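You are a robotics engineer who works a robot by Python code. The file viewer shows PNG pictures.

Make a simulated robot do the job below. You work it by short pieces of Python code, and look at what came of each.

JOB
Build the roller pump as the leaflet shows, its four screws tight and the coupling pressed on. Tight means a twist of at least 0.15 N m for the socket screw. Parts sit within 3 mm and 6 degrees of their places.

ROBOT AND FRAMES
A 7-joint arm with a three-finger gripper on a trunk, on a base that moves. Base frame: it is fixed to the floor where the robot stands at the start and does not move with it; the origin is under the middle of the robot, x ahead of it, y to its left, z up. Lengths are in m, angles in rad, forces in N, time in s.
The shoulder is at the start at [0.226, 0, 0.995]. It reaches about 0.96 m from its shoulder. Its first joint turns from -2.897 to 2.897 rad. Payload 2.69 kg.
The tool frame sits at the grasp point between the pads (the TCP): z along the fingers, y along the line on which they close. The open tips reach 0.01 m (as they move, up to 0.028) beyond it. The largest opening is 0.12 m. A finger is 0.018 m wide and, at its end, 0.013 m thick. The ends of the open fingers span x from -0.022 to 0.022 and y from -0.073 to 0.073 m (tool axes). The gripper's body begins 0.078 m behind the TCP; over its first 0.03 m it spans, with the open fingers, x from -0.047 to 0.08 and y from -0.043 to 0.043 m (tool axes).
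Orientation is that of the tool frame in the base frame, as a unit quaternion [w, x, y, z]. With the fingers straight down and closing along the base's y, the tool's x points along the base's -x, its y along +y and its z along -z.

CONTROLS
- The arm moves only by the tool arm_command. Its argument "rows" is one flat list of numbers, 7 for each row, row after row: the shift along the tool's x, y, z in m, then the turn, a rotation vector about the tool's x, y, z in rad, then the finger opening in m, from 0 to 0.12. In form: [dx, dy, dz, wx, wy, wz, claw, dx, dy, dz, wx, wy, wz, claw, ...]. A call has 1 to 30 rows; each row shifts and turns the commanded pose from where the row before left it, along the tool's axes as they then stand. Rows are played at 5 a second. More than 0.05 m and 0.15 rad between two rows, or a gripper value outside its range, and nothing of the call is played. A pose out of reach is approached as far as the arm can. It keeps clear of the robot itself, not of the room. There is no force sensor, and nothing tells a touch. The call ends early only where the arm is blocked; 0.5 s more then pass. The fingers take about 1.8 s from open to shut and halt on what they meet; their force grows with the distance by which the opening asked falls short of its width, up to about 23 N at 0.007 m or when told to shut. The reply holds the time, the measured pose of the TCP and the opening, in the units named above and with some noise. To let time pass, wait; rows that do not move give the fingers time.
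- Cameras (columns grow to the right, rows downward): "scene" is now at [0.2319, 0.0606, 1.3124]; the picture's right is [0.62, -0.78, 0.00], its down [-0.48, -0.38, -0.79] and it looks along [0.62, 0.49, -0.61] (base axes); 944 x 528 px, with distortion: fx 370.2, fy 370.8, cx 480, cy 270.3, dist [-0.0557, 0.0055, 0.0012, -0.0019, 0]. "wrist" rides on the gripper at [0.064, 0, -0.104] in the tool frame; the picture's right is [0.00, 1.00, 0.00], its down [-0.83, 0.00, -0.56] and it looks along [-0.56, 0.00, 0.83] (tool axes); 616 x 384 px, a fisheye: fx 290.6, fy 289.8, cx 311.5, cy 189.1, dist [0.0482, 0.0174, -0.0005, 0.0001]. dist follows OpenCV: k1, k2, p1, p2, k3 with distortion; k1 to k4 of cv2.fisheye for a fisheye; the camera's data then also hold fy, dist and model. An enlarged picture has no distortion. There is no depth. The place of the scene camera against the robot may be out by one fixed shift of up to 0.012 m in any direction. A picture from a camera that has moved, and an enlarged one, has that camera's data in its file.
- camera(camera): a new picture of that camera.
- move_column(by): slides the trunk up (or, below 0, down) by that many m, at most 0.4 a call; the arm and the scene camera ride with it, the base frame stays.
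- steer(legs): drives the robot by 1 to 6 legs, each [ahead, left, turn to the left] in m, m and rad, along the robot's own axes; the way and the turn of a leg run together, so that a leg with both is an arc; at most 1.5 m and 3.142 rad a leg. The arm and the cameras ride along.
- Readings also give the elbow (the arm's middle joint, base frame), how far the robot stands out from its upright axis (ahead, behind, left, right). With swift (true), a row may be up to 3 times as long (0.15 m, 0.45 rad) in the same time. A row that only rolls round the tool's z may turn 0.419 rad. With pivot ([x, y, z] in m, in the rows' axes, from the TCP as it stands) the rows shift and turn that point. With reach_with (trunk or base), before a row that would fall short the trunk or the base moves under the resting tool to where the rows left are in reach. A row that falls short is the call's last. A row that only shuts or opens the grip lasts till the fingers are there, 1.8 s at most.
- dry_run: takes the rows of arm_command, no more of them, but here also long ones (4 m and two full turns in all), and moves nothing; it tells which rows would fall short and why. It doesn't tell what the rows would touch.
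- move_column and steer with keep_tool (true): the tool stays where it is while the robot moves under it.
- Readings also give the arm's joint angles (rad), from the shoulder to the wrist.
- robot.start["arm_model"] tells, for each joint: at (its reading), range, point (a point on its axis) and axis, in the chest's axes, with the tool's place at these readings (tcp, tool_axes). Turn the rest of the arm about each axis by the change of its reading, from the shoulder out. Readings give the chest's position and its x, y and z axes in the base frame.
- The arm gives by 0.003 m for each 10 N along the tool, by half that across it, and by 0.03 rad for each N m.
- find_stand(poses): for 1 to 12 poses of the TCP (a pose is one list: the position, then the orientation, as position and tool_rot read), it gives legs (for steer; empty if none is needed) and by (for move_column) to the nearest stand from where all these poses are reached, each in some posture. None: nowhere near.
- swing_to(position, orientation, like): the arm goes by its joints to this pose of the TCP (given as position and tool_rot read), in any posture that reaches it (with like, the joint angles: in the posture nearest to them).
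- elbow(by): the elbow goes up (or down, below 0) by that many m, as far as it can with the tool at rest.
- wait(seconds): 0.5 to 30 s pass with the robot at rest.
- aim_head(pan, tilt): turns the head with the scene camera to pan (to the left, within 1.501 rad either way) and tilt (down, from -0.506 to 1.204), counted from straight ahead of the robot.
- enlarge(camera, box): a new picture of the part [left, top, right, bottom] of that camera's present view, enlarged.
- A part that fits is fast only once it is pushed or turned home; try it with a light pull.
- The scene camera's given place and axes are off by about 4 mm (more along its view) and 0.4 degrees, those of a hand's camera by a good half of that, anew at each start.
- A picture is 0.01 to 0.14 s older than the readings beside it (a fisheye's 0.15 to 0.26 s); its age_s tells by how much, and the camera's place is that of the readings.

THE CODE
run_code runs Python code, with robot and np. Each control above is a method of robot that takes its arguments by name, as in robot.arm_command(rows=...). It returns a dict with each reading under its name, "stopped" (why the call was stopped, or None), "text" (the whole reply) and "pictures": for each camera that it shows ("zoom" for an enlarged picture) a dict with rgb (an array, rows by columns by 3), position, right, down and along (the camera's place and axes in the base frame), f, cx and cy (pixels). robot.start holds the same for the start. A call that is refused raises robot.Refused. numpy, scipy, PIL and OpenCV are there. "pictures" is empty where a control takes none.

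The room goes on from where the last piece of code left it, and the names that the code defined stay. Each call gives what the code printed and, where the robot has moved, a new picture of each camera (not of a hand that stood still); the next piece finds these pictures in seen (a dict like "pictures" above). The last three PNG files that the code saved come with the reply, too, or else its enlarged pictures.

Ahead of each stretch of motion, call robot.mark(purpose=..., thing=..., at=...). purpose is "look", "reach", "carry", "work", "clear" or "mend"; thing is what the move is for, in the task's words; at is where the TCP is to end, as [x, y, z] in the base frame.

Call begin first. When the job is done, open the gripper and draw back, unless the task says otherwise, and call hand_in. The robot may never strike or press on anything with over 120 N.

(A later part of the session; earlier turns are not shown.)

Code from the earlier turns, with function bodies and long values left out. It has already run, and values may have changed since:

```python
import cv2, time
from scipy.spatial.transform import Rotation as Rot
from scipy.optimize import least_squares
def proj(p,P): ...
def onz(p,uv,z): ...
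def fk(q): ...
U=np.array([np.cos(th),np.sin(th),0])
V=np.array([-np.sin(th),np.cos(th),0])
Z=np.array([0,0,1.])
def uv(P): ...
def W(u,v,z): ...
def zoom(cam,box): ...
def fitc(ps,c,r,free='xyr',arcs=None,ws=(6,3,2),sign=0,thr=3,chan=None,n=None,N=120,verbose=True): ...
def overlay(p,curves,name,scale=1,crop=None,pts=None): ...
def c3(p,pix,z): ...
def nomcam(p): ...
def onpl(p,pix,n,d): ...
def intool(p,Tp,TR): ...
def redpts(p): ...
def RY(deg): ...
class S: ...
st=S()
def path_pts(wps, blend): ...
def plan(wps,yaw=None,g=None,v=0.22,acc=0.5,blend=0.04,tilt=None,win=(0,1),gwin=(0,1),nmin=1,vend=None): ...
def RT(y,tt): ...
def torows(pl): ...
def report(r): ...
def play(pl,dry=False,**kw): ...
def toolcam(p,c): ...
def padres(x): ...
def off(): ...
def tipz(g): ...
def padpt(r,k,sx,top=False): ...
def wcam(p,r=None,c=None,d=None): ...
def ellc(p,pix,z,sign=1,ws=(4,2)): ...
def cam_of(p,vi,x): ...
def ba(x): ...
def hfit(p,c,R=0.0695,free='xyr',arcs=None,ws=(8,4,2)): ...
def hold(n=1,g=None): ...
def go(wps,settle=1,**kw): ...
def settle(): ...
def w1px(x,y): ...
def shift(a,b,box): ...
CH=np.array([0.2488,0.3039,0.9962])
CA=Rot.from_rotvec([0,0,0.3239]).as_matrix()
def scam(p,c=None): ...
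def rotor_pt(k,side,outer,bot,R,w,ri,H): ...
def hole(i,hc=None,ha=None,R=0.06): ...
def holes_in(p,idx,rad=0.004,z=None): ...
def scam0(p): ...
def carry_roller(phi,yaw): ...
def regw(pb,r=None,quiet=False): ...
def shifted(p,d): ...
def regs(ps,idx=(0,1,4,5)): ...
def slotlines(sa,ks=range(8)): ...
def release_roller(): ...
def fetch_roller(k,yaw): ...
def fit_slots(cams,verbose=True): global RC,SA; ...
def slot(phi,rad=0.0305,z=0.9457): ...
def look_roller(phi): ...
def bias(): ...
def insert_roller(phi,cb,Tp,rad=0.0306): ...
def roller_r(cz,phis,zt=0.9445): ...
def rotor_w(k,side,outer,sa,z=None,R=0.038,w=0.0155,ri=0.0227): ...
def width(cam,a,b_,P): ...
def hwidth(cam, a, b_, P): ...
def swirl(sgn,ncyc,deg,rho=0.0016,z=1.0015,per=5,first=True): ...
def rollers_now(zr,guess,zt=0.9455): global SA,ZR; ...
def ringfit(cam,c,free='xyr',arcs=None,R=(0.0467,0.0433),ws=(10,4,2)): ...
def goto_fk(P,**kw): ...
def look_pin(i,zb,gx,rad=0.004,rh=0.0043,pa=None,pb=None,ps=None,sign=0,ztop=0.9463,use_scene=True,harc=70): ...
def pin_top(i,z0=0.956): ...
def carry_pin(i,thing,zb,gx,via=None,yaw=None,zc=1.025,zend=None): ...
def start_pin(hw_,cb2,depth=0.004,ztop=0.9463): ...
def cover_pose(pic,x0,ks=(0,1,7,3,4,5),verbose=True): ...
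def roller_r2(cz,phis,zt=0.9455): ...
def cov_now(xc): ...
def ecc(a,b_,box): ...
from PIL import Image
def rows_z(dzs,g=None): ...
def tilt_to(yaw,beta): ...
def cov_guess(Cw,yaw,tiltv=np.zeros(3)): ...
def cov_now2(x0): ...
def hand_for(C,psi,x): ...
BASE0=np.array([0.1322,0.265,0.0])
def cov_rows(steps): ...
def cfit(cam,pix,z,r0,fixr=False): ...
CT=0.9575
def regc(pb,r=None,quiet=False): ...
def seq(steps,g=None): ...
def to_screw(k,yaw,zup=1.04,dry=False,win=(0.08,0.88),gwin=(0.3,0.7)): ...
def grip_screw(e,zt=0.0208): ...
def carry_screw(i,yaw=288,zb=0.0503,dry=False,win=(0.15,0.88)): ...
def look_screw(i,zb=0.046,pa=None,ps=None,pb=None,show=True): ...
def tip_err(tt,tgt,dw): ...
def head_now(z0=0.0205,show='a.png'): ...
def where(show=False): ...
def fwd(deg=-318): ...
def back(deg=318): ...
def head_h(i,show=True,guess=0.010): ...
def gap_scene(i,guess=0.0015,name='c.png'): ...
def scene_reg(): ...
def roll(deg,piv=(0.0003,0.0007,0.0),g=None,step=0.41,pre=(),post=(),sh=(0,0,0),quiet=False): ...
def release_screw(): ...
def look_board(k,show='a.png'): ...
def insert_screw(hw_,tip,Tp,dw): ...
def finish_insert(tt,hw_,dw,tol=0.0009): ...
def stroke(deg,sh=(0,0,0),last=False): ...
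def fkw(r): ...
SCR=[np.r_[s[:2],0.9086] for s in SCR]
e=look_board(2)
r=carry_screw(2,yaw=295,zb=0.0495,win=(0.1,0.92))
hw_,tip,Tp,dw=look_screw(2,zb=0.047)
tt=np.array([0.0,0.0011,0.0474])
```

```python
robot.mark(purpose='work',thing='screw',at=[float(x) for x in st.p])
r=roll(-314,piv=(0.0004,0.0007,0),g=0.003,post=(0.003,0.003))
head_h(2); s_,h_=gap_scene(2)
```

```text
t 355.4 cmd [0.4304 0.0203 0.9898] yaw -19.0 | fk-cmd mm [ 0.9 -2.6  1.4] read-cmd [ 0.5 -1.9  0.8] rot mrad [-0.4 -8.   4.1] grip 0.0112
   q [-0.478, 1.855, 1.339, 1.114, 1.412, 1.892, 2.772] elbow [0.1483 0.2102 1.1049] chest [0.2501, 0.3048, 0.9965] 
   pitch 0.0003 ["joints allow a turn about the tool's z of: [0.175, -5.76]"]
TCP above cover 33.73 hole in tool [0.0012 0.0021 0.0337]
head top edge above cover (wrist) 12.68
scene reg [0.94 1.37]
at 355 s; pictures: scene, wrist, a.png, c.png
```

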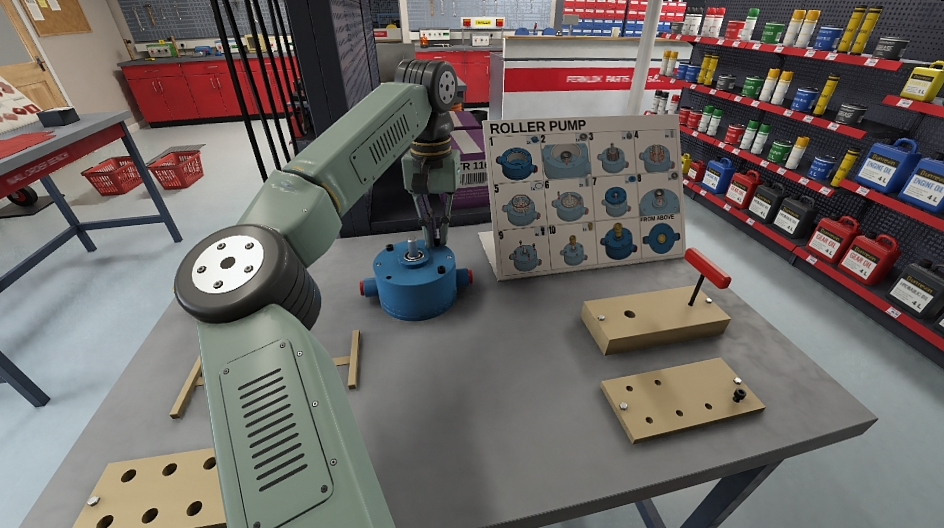

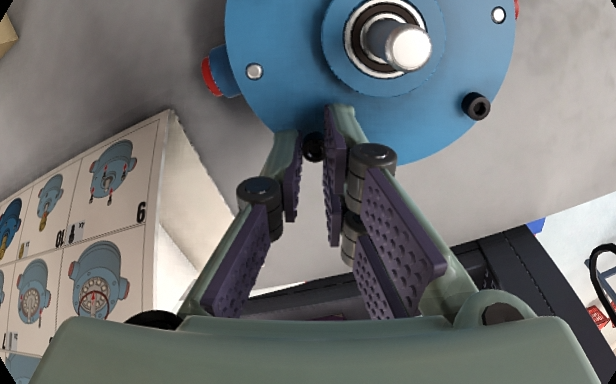

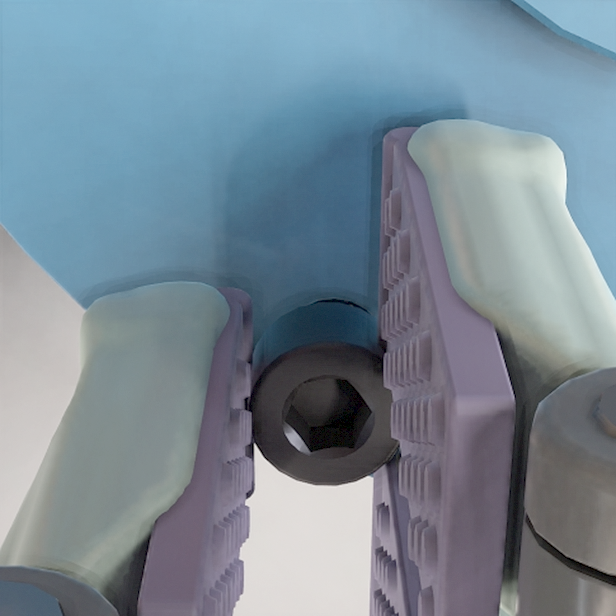

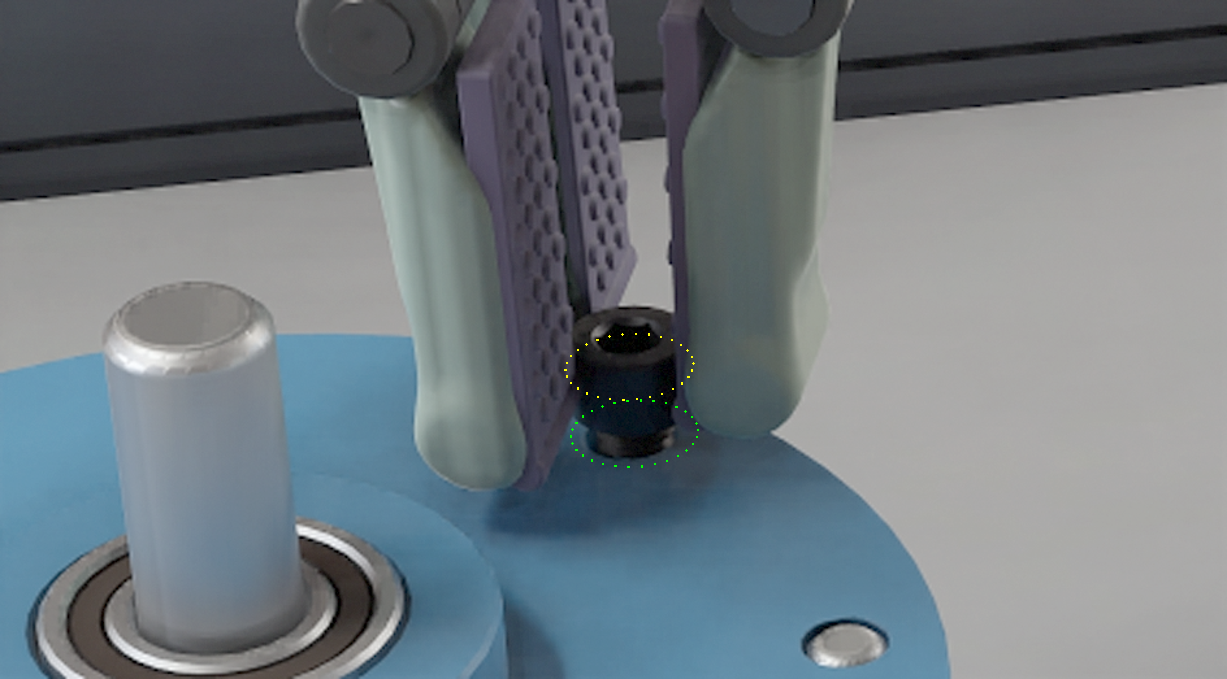

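```python
stroke(326,sh=-Z*0.0004+V*0.0002+U*0.0003); stroke(326); r=stroke(326,last=True)
s_,h_=gap_scene(2)
```

```text
t 359.5 cmd [0.4303 0.0206 0.9894] yaw 307.0 | fk-cmd mm [-0.3 -2.6 -1.5] read-cmd [ 0.1 -2.2 -1.2] rot mrad [2.3 2.7 3.6] grip 0.0173
   q [-0.49, 2.082, 1.714, 1.119, 1.051, 1.676, -2.841] elbow [0.1241 0.2043 1.1709] chest [0.2485, 0.3059, 0.998] 
   pitch -0.0001 ["joints allow a turn about the tool's z of: [5.934, -0.175]"]
t 364.0 cmd [0.4307 0.0205 0.9894] yaw -19.0 | fk-cmd mm [ 0.1 -3.5 -1.8] read-cmd [ 2.  -0.9 -3. ] rot mrad [-1.1 -2.9 -4.9] grip 0.0116
   q [-0.483, 1.868, 1.365, 1.119, 1.384, 1.876, 2.78] elbow [0.1445 0.2084 1.1064] chest [0.2505, 0.3052, 0.9953] 
   pitch -0.0004 ["joints allow a turn about the tool's z of: [0.175, -5.76]"]
t 367.8 cmd [0.4303 0.0206 0.9894] yaw 307.0 | fk-cmd mm [-0.8 -1.5 -1.5] read-cmd [ 1.5 -1.  -1.1] rot mrad [2.4 2.1 3.2] grip 0.0176
   q [-0.492, 2.086, 1.716, 1.119, 1.047, 1.676, -2.838] elbow [0.1242 0.2009 1.1691] chest [0.2493, 0.3057, 0.996] 
   pitch 0.0001 ["joints allow a turn about the tool's z of: [5.934, -0.175]"]
t 371.9 cmd [0.4307 0.0205 0.9894] yaw -19.0 | fk-cmd mm [ 1.  -2.9 -2.2] read-cmd [ 0.8 -1.3 -2.8] rot mrad [ 0.2 -5.5  3.9] grip 0.0115
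   q [-0.482, 1.866, 1.361, 1.117, 1.391, 1.878, 2.773] elbow [0.144  0.2114 1.1038] chest [0.2499, 0.3054, 0.9943] 
   pitch -0.0004 ["joints allow a turn about the tool's z of: [0.175, -5.76]"]
t 375.8 cmd [0.4303 0.0206 0.9894] yaw 307.0 | fk-cmd mm [-0.7 -1.9 -1. ] read-cmd [-0.6 -0.8 -0.3] rot mrad [ 2.6 -1.3  4.2] grip 0.0179
   q [-0.492, 2.093, 1.723, 1.121, 1.04, 1.67, -2.838] elbow [0.124  0.1998 1.1695] chest [0.249, 0.3054, 0.9954] 
   pitch 0.0 ["joints allow a turn about the tool's z of: [5.934, -0.175]"]
t 379.9 cmd [0.4307 0.0205 0.9894] yaw -19.0 | fk-cmd mm [ 0.3 -2.7 -0.1] read-cmd [ 2.4 -1.7 -1.9] rot mrad [-2.6 -7.   1.5] grip 0.0108
   q [-0.485, 1.869, 1.361, 1.119, 1.386, 1.876, 2.775] elbow [0.1466 0.2134 1.1078] chest [0.249, 0.3045, 0.9949] 
   pitch -0.0002 ["joints allow a turn about the tool's z of: [0.175, -5.76]"]
scene reg [-1.16  0.97]
at 380 s; pictures: scene, wrist, c.png
```

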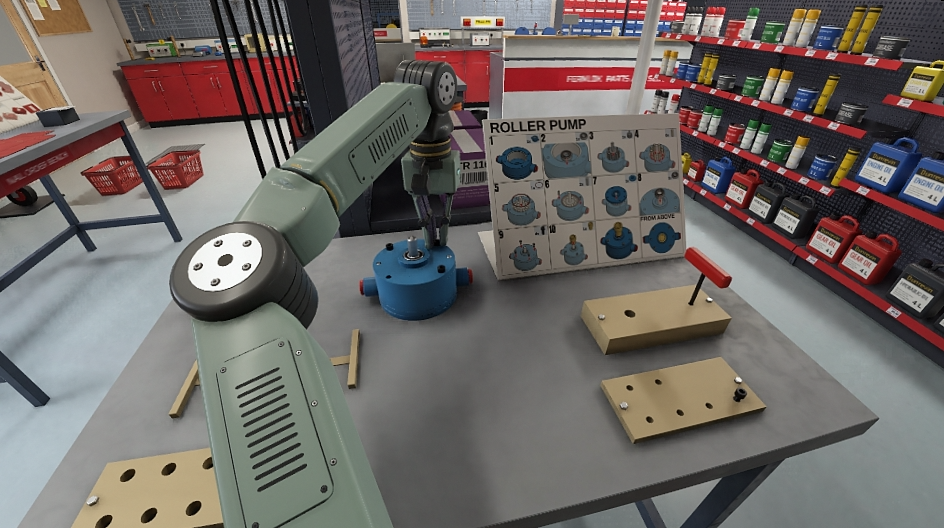

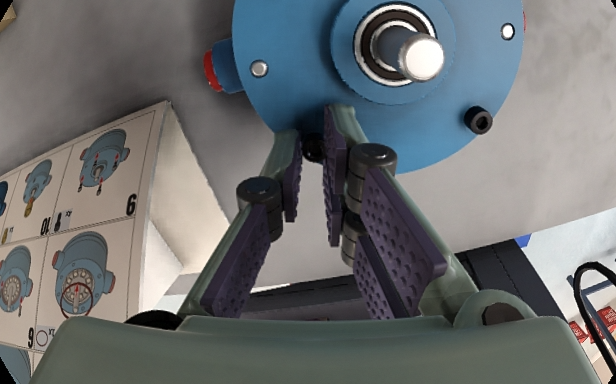

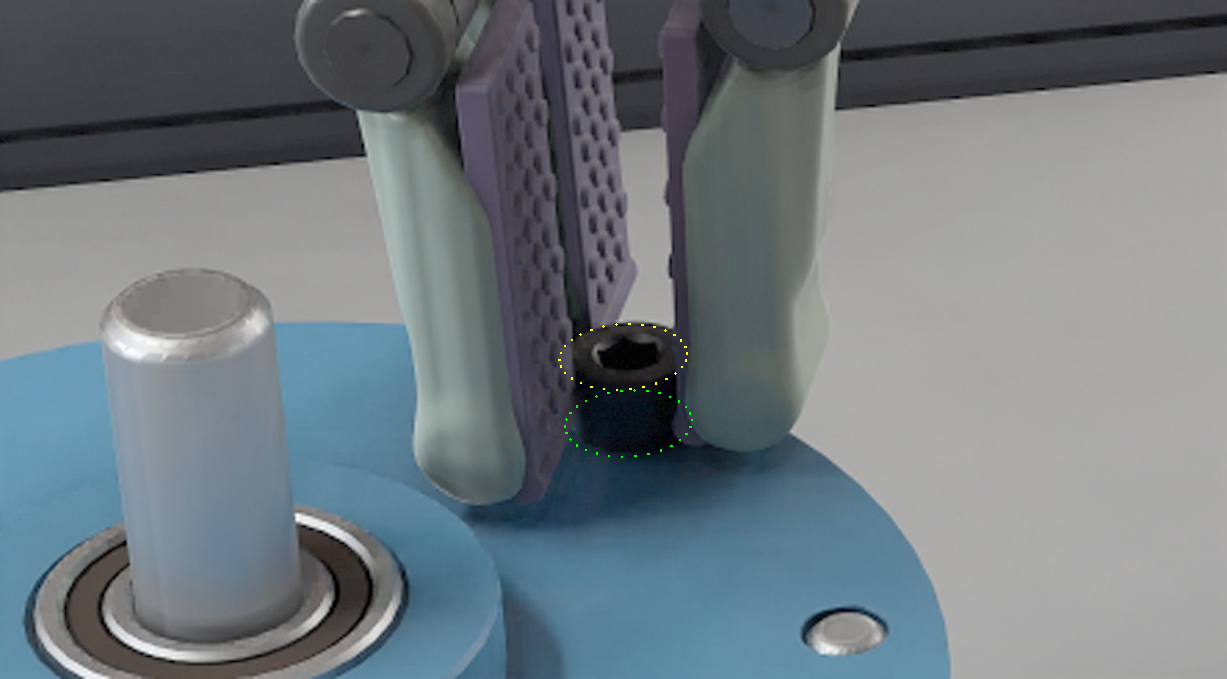

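```python
release_screw()
SCR[3]=SCR[3]+V*0.001+Z*0.001
r=to_screw(3,125,zup=1.04,win=(0.12,0.92))
SCR[3]=SCR[3]-V*0.0015-Z*0.001
e=look_board(3)
zk=zoom('scene',[665,235,755,320]); Image.fromarray(zk['rgb']).save('c.png')
```

```text
t 380.6 cmd [0.4307 0.0205 0.9894] yaw -19.0 | fk-cmd mm [-0.9 -3.1 -0.9] read-cmd [-0.6 -2.4 -1.8] rot mrad [-2.6  1.1 -2.3] grip 0.0184
   q [-0.482, 1.868, 1.363, 1.115, 1.382, 1.881, 2.779] elbow [0.1492 0.2125 1.1066] chest [0.2489, 0.3046, 0.9949] 
t 385.7 cmd [ 0.0664 -0.3379  0.9331] yaw 125.0 | fk-cmd mm [-0.9 -4.1 -2. ] read-cmd [ 0.5 -3.6 -2.6] rot mrad [ 4.8 -0.1 -1.9] grip 0.0262
   q [0.122, 1.955, 1.445, 1.745, 1.169, 1.625, -0.942] elbow [0.156  0.0097 1.1326] chest [0.2503, 0.3063, 0.9958] 
uvz [ 0.0649 -0.3417  0.9081] r 0.00646 n 56 med 0.23 inl 0.98
head in tool [-0.0005  0.0003  0.023 ]
at 386 s; pictures: scene, wrist, a.png, c.png
```

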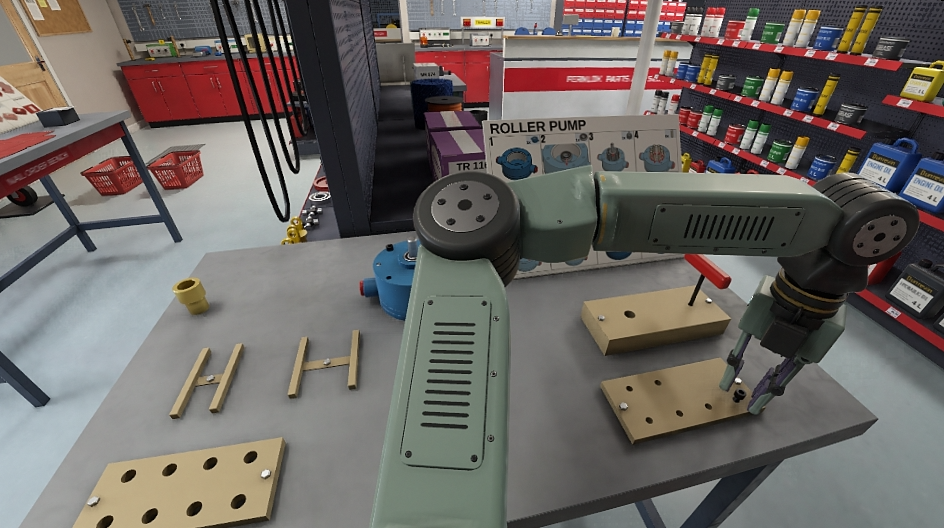

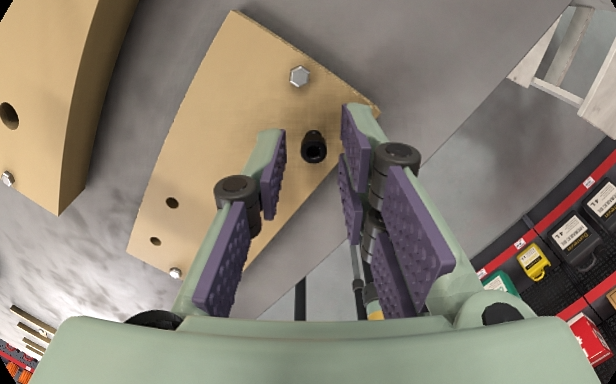

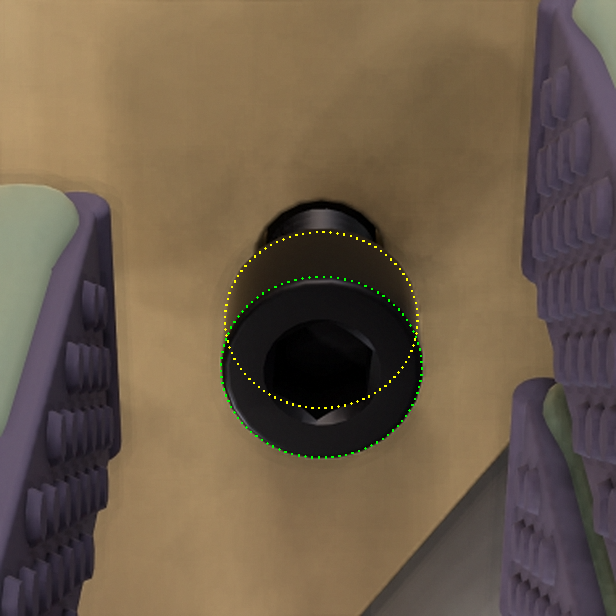

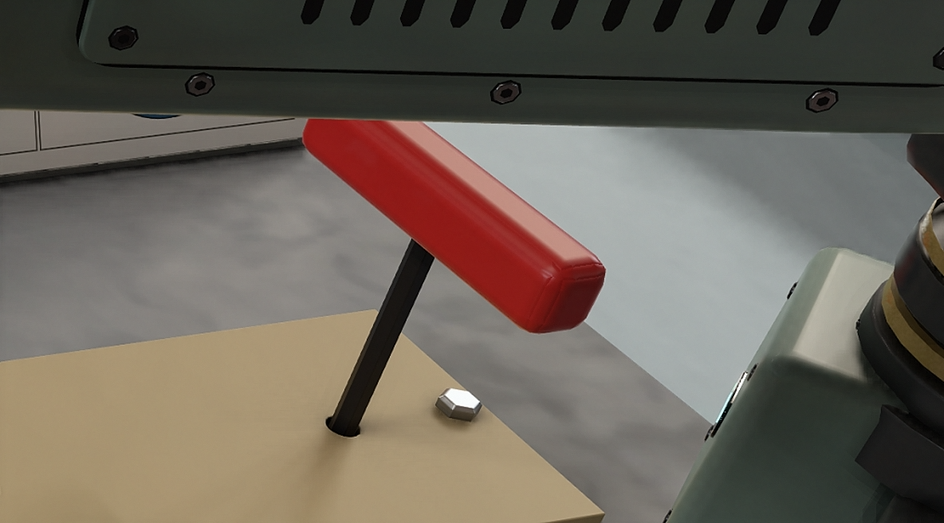

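```python
r=grip_screw(e+np.array([0,0,0.0003]))
assert 0.009<r['grip_width']<0.0145
hov=np.r_[hole(5)[:2],CT+0.0515]-RY(292)[:,1]*0.0007+U*0.0006+V*0.002
pl=plan([st.p+Z*0.06,W(0.20,-0.08,1.04),np.r_[hov[:2],1.04],hov],yaw=292,blend=[0.035,0.06,0.02],v=0.21,acc=0.35,win=(0.1,0.92))
robot.mark(purpose='carry',thing='screw',at=[float(x) for x in hov-Z*0.017])
r=play(pl+[pl[-1]]*4); print([l for l in r['text'].split('\n') if 'allow' in l])
hw_,tip,Tp,dw=look_screw(5,zb=0.047)
zk=zoom('scene',[665,235,755,320]); Image.fromarray(zk['rgb']).save('c.png')
```

```text
t 387.0 cmd [ 0.0664 -0.3373  0.9306] yaw 125.0 | fk-cmd mm [-1.2 -3.8 -1.5] read-cmd [ 0.6 -4.  -0.4] rot mrad [ 4.6 -0.1 -1.6] grip 0.0101
   q [0.119, 1.953, 1.447, 1.751, 1.171, 1.621, -0.944] elbow [0.1538 0.0094 1.1345] chest [0.2502, 0.3063, 0.9959] 
t 392.9 cmd [0.3487 0.1075 1.009 ] yaw 292.0 | fk-cmd mm [ 0.5 -3.5 -1.1] read-cmd [ 0.5 -2.1 -0.5] rot mrad [ 2.7 -3.2  0.5] grip 0.0095
   q [-0.881, 2.077, 1.449, 1.487, 1.075, 1.717, -2.632] elbow [0.0527 0.3014 1.1721] chest [0.2489, 0.3056, 0.9954] 
["joints allow a turn about the tool's z of: [5.76, -0.349]"]
dw [ 0.73 -0.26  0.15] hole seen - nominal mm [0.43 0.01 0.  ]
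wrist only: tip in tool [0.0012 0.0007 0.047 ] hole-tip mm [-1.1   0.56 -3.57]
both: tip in tool [0.0006 0.0007 0.0485] hole-tip mm [-1.34  1.08 -2.07]
head in tool [0.0004 0.0005 0.0205]
at 393 s; pictures: scene, wrist, a.png, b.png, c.png
```

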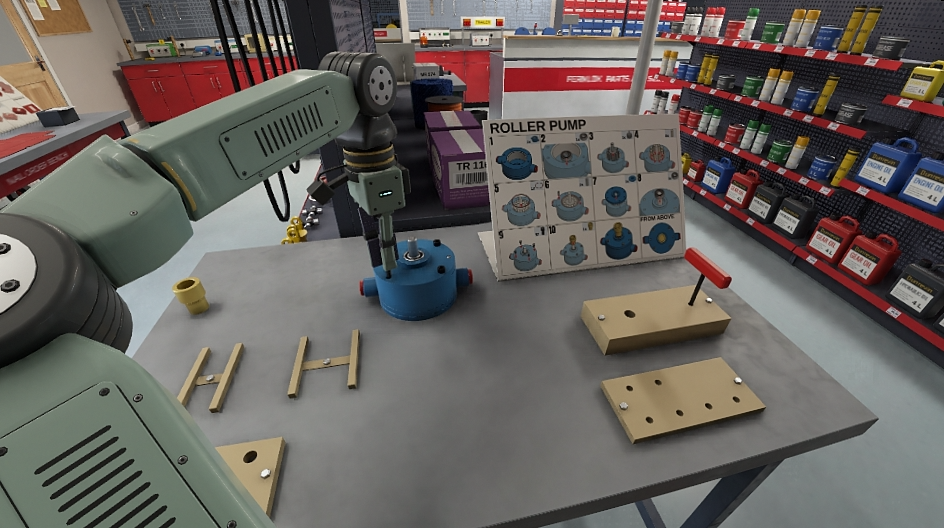

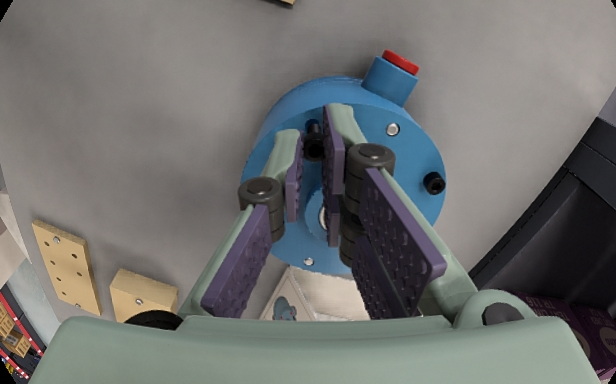

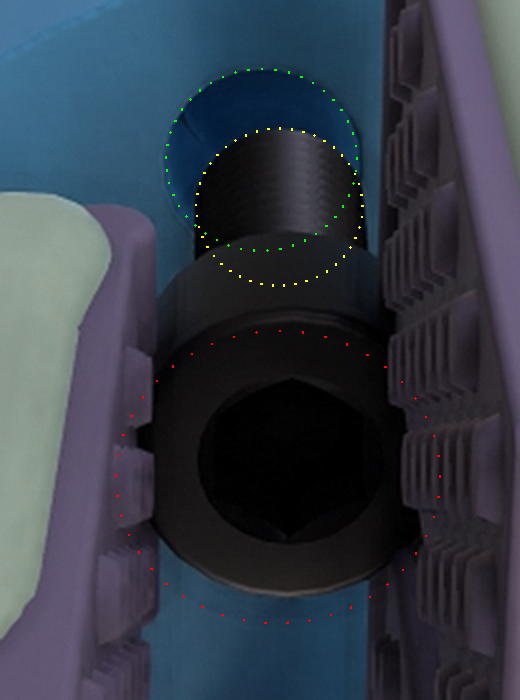

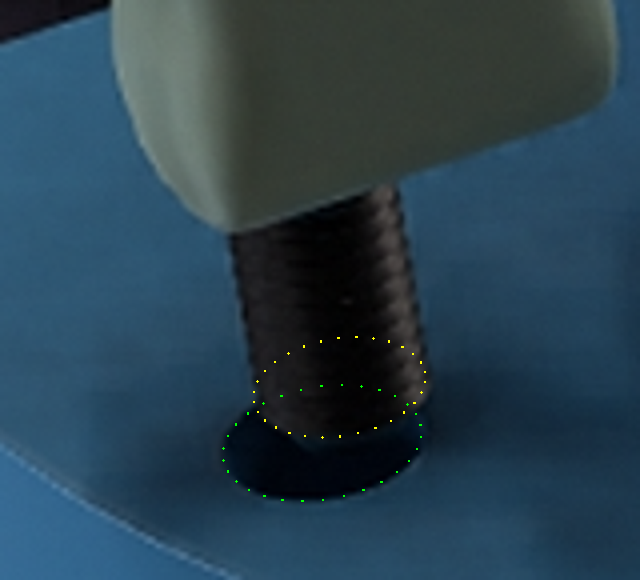

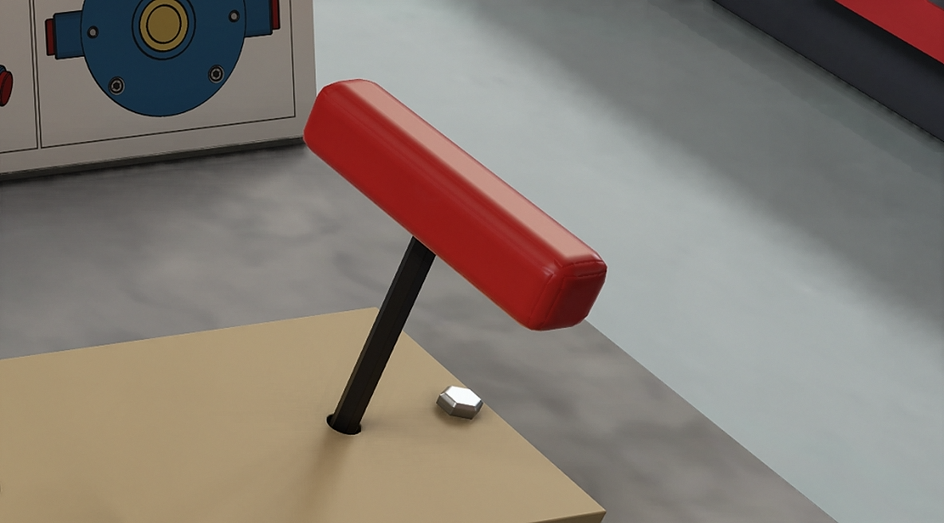

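```python
tt=np.array([0.0006,0.0007,0.0485])
def finish_insert(tt,hw_,dw,tol=0.0009,depth=14.7):
    e=tip_err(tt,hw_,dw); print('err',np.round(1e3*np.array([e@U,e@V,e[2]]),2))
    if np.hypot(e@U,e@V)>tol: play(seq([(e@U*700,e@V*700,0),(0,0,0)]))
    e=tip_err(tt,hw_,dw); print('err',np.round(1e3*np.array([e@U,e@V,e[2]]),2)); assert np.hypot(e@U,e@V)<0.0013
    dz=-e[2]*1e3+depth
    play(seq([(e@U*500,e@V*500,-1.0),(0,0,-2),(0,0,-2.5),(0,0,-3.5),(0,0,-(dz-9)*0.45),(0,0,-(dz-9)*0.35),(0,0,-(dz-9)*0.2),(0,0,0),(0,0,0)]))
    e=tip_err(tt,hw_,dw); print('depth',np.round(1e3*np.array([e@U,e@V,e[2]]),2),'pitch',st.r['chest axes'][0][2])
    d,Tq,TR=where(); print('hole in tool',TR.T@(hw_-Tq)); head_now(0.022)
finish_insert(tt,hw_,dw)
```

```text
err [-1.34  1.07 -2.08]
t 393.4 cmd [0.3478 0.1083 1.009 ] yaw 292.0 | fk-cmd mm [-0.9 -3.8 -1.1] read-cmd [ 1.1 -1.6 -1. ] rot mrad [ 1.9 -2.9 -0.6] grip 0.0095
   q [-0.888, 2.077, 1.445, 1.496, 1.073, 1.716, -2.634] elbow [0.0535 0.3051 1.1726] chest [0.2488, 0.3057, 0.9954] 
err [ 1.01  0.66 -2.01]
t 395.3 cmd [0.3483 0.1086 0.9923] yaw 292.0 | fk-cmd mm [-0.4 -3.6  0.7] read-cmd [ 0.2 -2.6  0.4] rot mrad [ 2.7 -6.8  0.7] grip 0.0095
   q [-0.895, 2.061, 1.459, 1.524, 1.089, 1.688, -2.644] elbow [0.0562 0.307  1.1684] chest [0.2488, 0.3056, 0.9955] 
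depth [-0.15  0.09 12.81] pitch 0.0001
dw [ 1.   -0.85 -0.07] TCP above cover mm 35.47
hole in tool [0.0014 0.0007 0.0355]
head in tool [0.0011 0.0007 0.022 ]
at 395 s; pictures: scene, wrist, a.png
```

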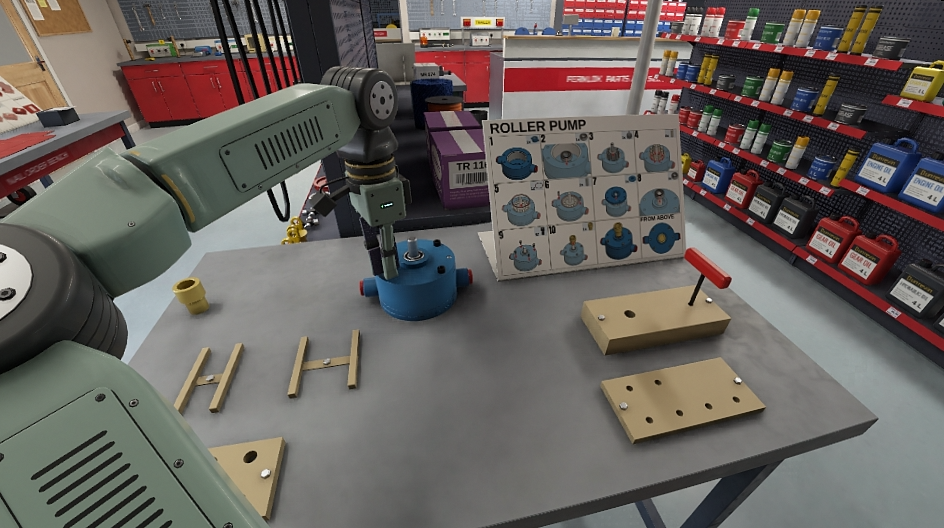

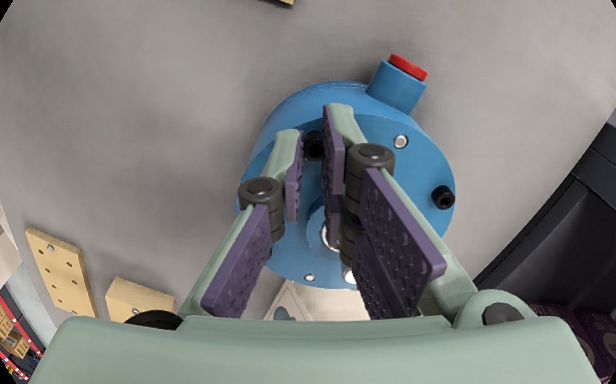

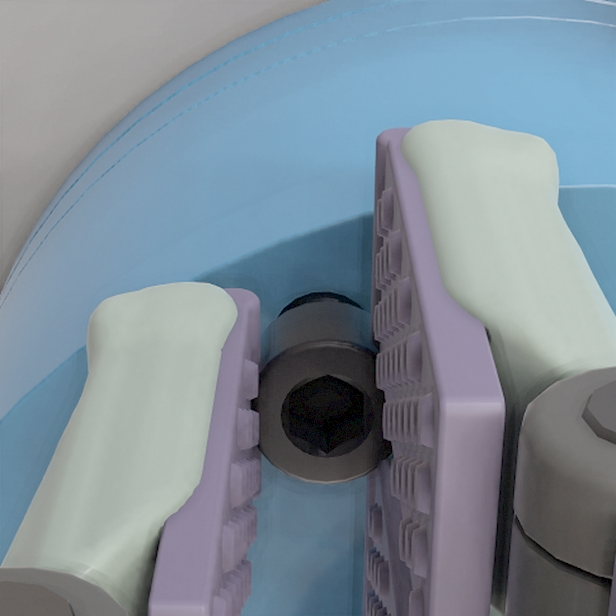

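```python
robot.mark(purpose='work',thing='screw',at=[float(x) for x in st.p])
r=roll(-322,piv=(0.0007,0.0007,0),g=0.003,pre=(0.003,),sh=-Z*0.0013,post=(0.003,0.003))
head_h(5); s_,h_=gap_scene(5)
```

```text
t 399.0 cmd [0.3489 0.1086 0.991 ] yaw -30.0 | fk-cmd mm [-0.4 -4.8  0.3] read-cmd [ 1.1 -2.5  0.6] rot mrad [-2.4 -5.1  0.2] grip 0.0095
   q [-0.846, 1.859, 1.262, 1.52, 1.286, 1.876, 2.899] elbow [0.0796 0.3155 1.1078] chest [0.2489, 0.3061, 0.994] 
   pitch 0.0003 ["joints allow a turn about the tool's z of: [0.0, -5.934]"]
TCP above cover 34.47 hole in tool [ 0.0014 -0.0002  0.0345]
head top edge above cover (wrist) 11.81
scene reg [-1.29  0.81]
at 399 s; pictures: scene, wrist, a.png, c.png
```

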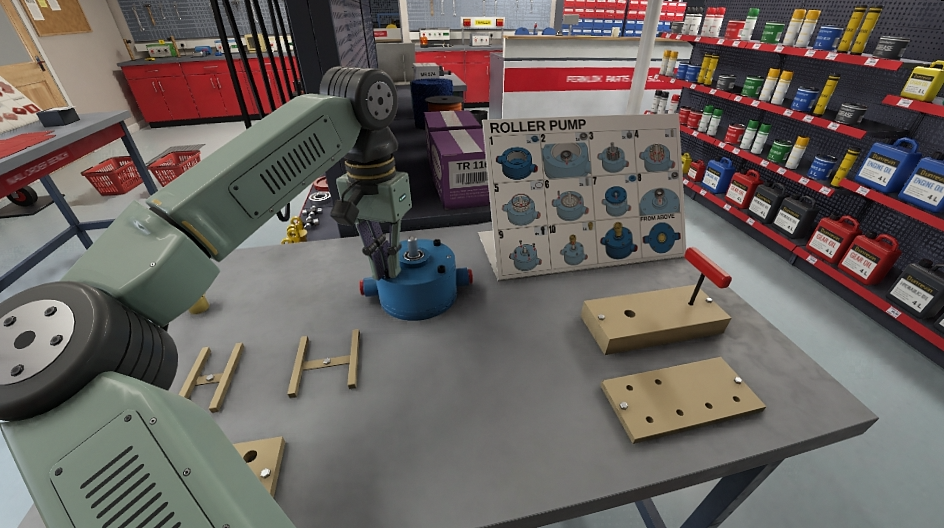

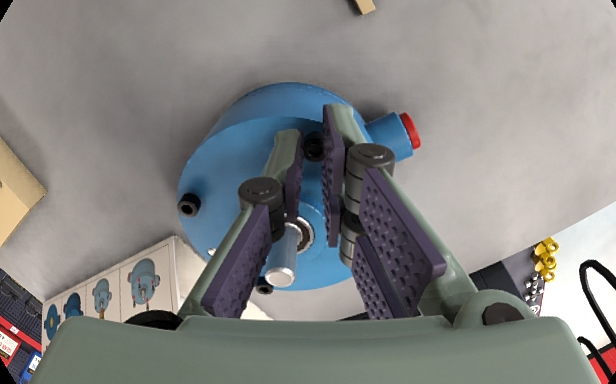

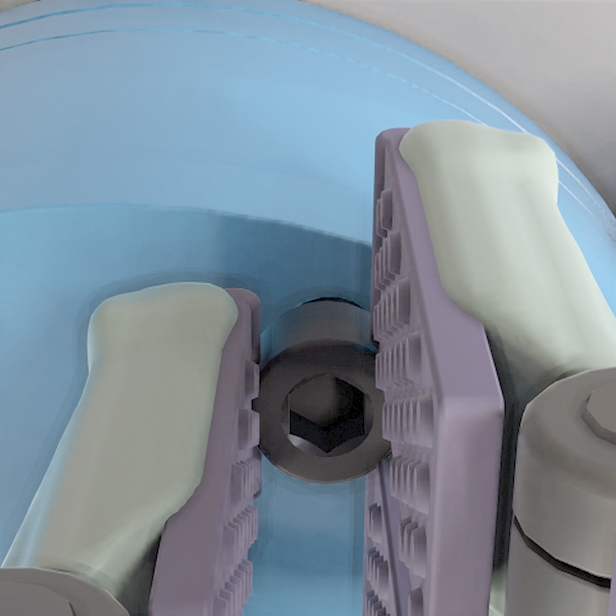

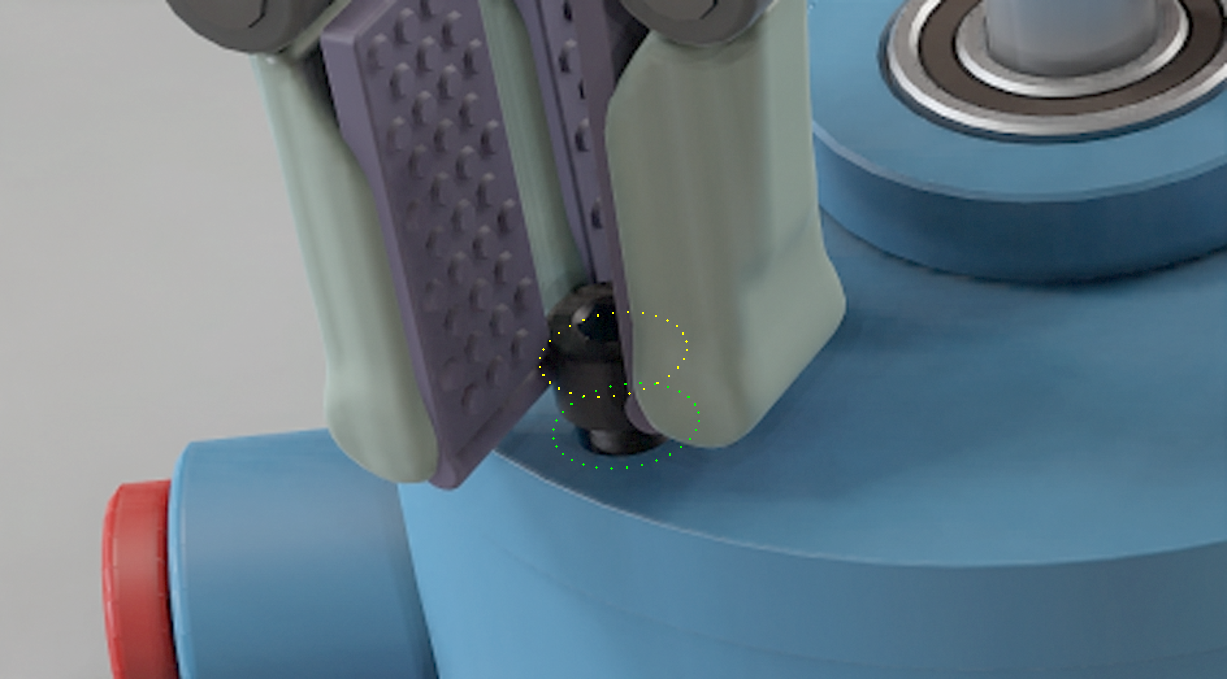

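```python
stroke(328,sh=-Z*0.0015-U*0.0003-V*0.0006); stroke(328); r=stroke(328,last=True)
s_,h_=gap_scene(5)
zk=zoom('scene',[672,240,742,312]); Image.fromarray((255*(zk['rgb']/255.)**0.6).astype(np.uint8)).save('a.png')
```

```text
t 403.1 cmd [0.3482 0.1081 0.9895] yaw 298.0 | fk-cmd mm [ 0.1 -2.7  0. ] read-cmd [ 1.4 -2.  -1.5] rot mrad [4.  0.5 2.4] grip 0.0179
   q [-0.89, 2.051, 1.457, 1.52, 1.096, 1.698, -2.752] elbow [0.0534 0.3087 1.1619] chest [0.2492, 0.3063, 0.9939] 
   pitch -0.0001 ["joints allow a turn about the tool's z of: [5.76, -0.175]"]
t 407.6 cmd [0.3486 0.108  0.9895] yaw -30.0 | fk-cmd mm [ 0.  -3.7 -2.3] read-cmd [ 1.4 -2.  -1.5] rot mrad [-3.2 -1.9 -2.8] grip 0.0113
   q [-0.845, 1.841, 1.255, 1.527, 1.3, 1.883, 2.897] elbow [0.0799 0.3175 1.1008] chest [0.2505, 0.305, 0.995] 
   pitch -0.0002 ["joints allow a turn about the tool's z of: [0.0, -5.934]"]
t 412.3 cmd [0.3482 0.1081 0.9895] yaw 298.0 | fk-cmd mm [-0.8 -2.4 -0.7] read-cmd [-0.8 -2.9 -2.9] rot mrad [ 3.4 -1.8  1.2] grip 0.0177
   q [-0.892, 2.032, 1.438, 1.527, 1.115, 1.71, -2.761] elbow [0.0558 0.3084 1.1605] chest [0.25, 0.3037, 0.9942] 
   pitch 0.0 ["joints allow a turn about the tool's z of: [5.76, -0.175]"]
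t 416.4 cmd [0.3486 0.108  0.9895] yaw -30.0 | fk-cmd mm [ 0.2 -3.4 -2.2] read-cmd [ 0.9 -1.8 -3. ] rot mrad [-0.5 -3.2 -1. ] grip 0.0118
   q [-0.843, 1.838, 1.251, 1.527, 1.306, 1.888, 2.894] elbow [0.0821 0.3148 1.0998] chest [0.2501, 0.3038, 0.9947] 
   pitch -0.0002 ["joints allow a turn about the tool's z of: [0.0, -5.934]"]
t 420.3 cmd [0.3482 0.1081 0.9895] yaw 298.0 | fk-cmd mm [-0.2 -2.  -1.6] read-cmd [ 0.6 -0.8 -2.2] rot mrad [3.  1.9 5.3] grip 0.0173
   q [-0.894, 2.068, 1.478, 1.522, 1.077, 1.679, -2.745] elbow [0.0553 0.3026 1.1691] chest [0.25, 0.3037, 0.9939] 
   pitch 0.0 ["joints allow a turn about the tool's z of: [5.76, -0.175]"]
t 424.3 cmd [0.3486 0.108  0.9895] yaw -30.0 | fk-cmd mm [ 0.1 -3.2 -2.4] read-cmd [ 1.7 -4.  -3. ] rot mrad [-0.7 -3.9 -2.6] grip 0.0113
   q [-0.85, 1.848, 1.264, 1.531, 1.295, 1.873, 2.899] elbow [0.0793 0.3192 1.1096] chest [0.2504, 0.3056, 0.9963] 
   pitch -0.0003 ["joints allow a turn about the tool's z of: [0.0, -5.934]"]
scene reg [0.98 0.24]
at 424 s; pictures: scene, wrist, c.png, a.png
```

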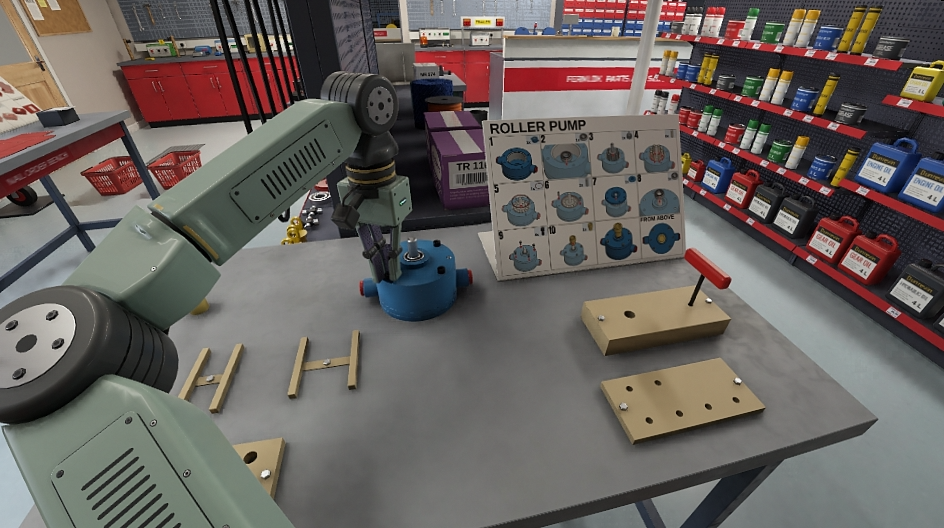

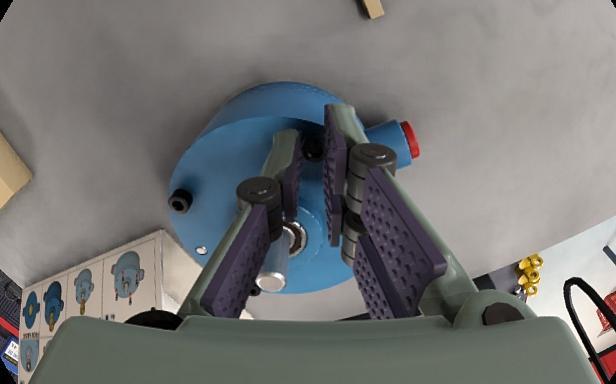

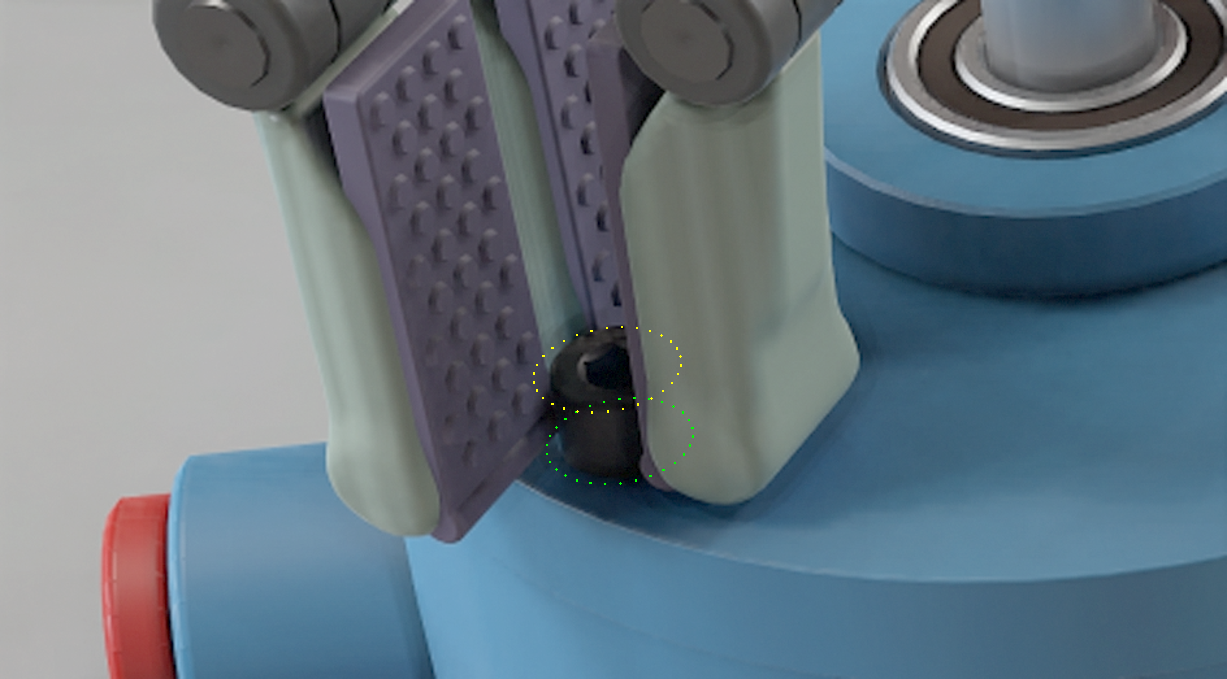

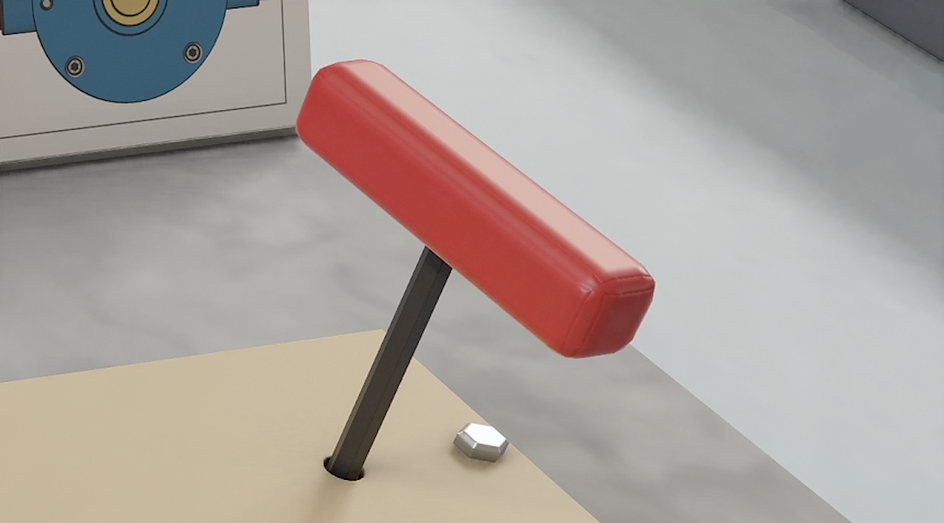

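```python
from scipy.spatial import ConvexHull
def box_pts(L,w,H,rr):
    g=np.array([[a,b,c] for a in(-1,1) for b in(-1,1) for c in(-1,1)],float)*[L/2-rr,w/2-rr,H/2-rr]
    k=np.arange(160)+0.5; ph=np.arccos(1-2*k/160); tt_=np.pi*(1+5**.5)*k; S_=np.c_[np.cos(tt_)*np.sin(ph),np.sin(tt_)*np.sin(ph),np.cos(ph)]
    return np.concatenate([g_+rr*S_[(S_*np.sign(g_)>-0.15).all(1)] for g_ in g])
def red_contour(pic,seed=None,thr=22):
    im=pic['rgb'].astype(int); m=((im[...,0]-im[...,1]>thr)&(im[...,0]-im[...,2]>thr)&(abs(im[...,1]-im[...,2])<0.45*(im[...,0]-im[...,2]))).astype(np.uint8)
    m=cv2.morphologyEx(m,cv2.MORPH_OPEN,np.ones((3,3),np.uint8)); n,lab,stt,cen=cv2.connectedComponentsWithStats(m)
    k=1+np.argmax(stt[1:,4]) if seed is None else lab[int(seed[1]),int(seed[0])]
    c=max(cv2.findContours((lab==k).astype(np.uint8),cv2.RETR_EXTERNAL,cv2.CHAIN_APPROX_NONE)[0],key=len)[:,0].astype(float); return c
def hull_res(cam,P,c):
    q=proj(cam,P); eq=ConvexHull(q).equations; return (c@eq[:,:2].T+eq[:,2]).max(1)+0.5
sk_=scam(zk); ck=red_contour(zk)[::8]
print('hole',uv(onz(sk_,np.array([[344,468.5]]),0.917)))
KH=onz(sk_,np.array([[344,468.5]]),0.917)[0]
p0=robot.start['pictures']['scene']; c0=red_contour(p0,seed=(742,248))[::2]
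def key_model(x):
    R=Rot.from_rotvec(x[0]*U+x[1]*V).as_matrix()@Rot.from_rotvec(Z*x[2]).as_matrix()@np.c_[U,V,Z]
    return KH+R@[0,0,x[3]], R
def res(x):
    c,R=key_model(x); P=c+box_pts(x[4],x[5],x[6],x[7])@R.T
    sh_=proj(sk_,KH+R@[0,0,x[3]-x[6]/2-0.004])[0]
    a_,b_=proj(sk_,KH)[0],sh_; t_=(b_-a_)/np.linalg.norm(b_-a_); pt=np.array([439,257.])-a_
    return np.r_[hull_res(sk_,P,ck),3*(pt[0]*t_[1]-pt[1]*t_[0]),x[0]/0.02,x[1]/0.02]
s_=least_squares(res,[0,0,0,0.10,0.1,0.018,0.024,0.004],x_scale=[.01,.01,.01,.001,.001,.001,.001,.001],loss='soft_l1'); print(s_.x,np.median(np.abs(s_.fun)))
kc,kR=key_model(s_.x); print('handle centre',uv(kc)); KX=s_.x
overlay(sk_,[kc+box_pts(*KX[4:])@kR.T],'a.png',1)
print(proj(p0,kc),c0.mean(0),proj(p0,KH))
```

```text
hole [[ 0.2274 -0.3779  0.917 ]]
[-0.0184 -0.0122  0.0157  0.0764  0.0882  0.0186  0.0223  0.0068] 0.2177025322537247
handle centre [ 0.2264 -0.3765  0.9933]
[[743.2963 246.7373]] [742.1304 246.0217] [[725.5209 283.4592]]
at 424 s; pictures: a.png
```

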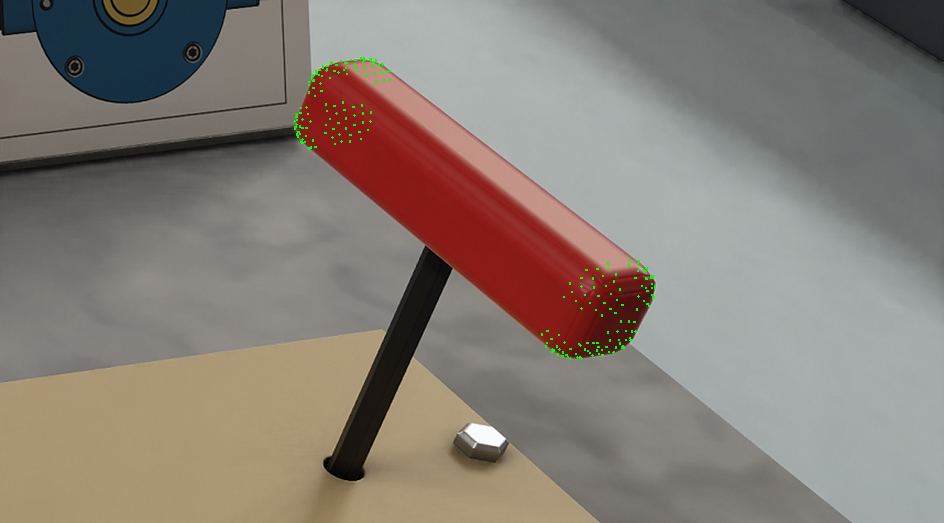

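```python
PK=W(0.2285,-0.3755,1.007)
release_screw()
pl=plan([np.r_[st.p[:2],1.05],W(0.30,-0.08,1.075),np.r_[PK[:2],1.075],PK],yaw=180,g=0.046,blend=[0.025,0.06,0.03],v=0.2,acc=0.35,win=(0.05,0.9),gwin=(0.3,0.7))
print(len(pl)); print(robot.dry_run(rows=sum(torows(pl[:30]),[]))['text'])
robot.mark(purpose='reach',thing='hex key',at=[float(x) for x in PK])
r=play(pl+[pl[-1]]*min(4,max(0,30-len(pl))))
zw=zoom('wrist',[170,0,454,300]); Image.fromarray(zw['rgb']).save('a.png')
zk2=zoom('scene',[662,215,762,312]); Image.fromarray(zk2['rgb']).save('c.png')
```

```text
t 425.0 cmd [0.3486 0.108  0.9895] yaw -30.0 | fk-cmd mm [-0.6 -1.9 -1.5] read-cmd [ 0.5  0.6 -1.2] rot mrad [-2.9 -3.5  2.2] grip 0.0183
   q [-0.853, 1.848, 1.262, 1.531, 1.293, 1.874, 2.896] elbow [0.0788 0.3194 1.1046] chest [0.2502, 0.3057, 0.9964] 
30
every row is in reach
t 431.2 cmd [ 0.2285 -0.3755  1.007 ] yaw 180.0 | fk-cmd mm [ 0.  -4.8 -1.7] read-cmd [ 1.1 -4.2 -2.6] rot mrad [3.7 0.3 2.3] grip 0.0464
   q [0.295, 2.063, 1.66, 1.035, 1.101, 1.749, -1.354] elbow [ 0.1235 -0.0427  1.1599] chest [0.2501, 0.3046, 0.9949]
at 431 s; pictures: scene, wrist, a.png, c.png
```

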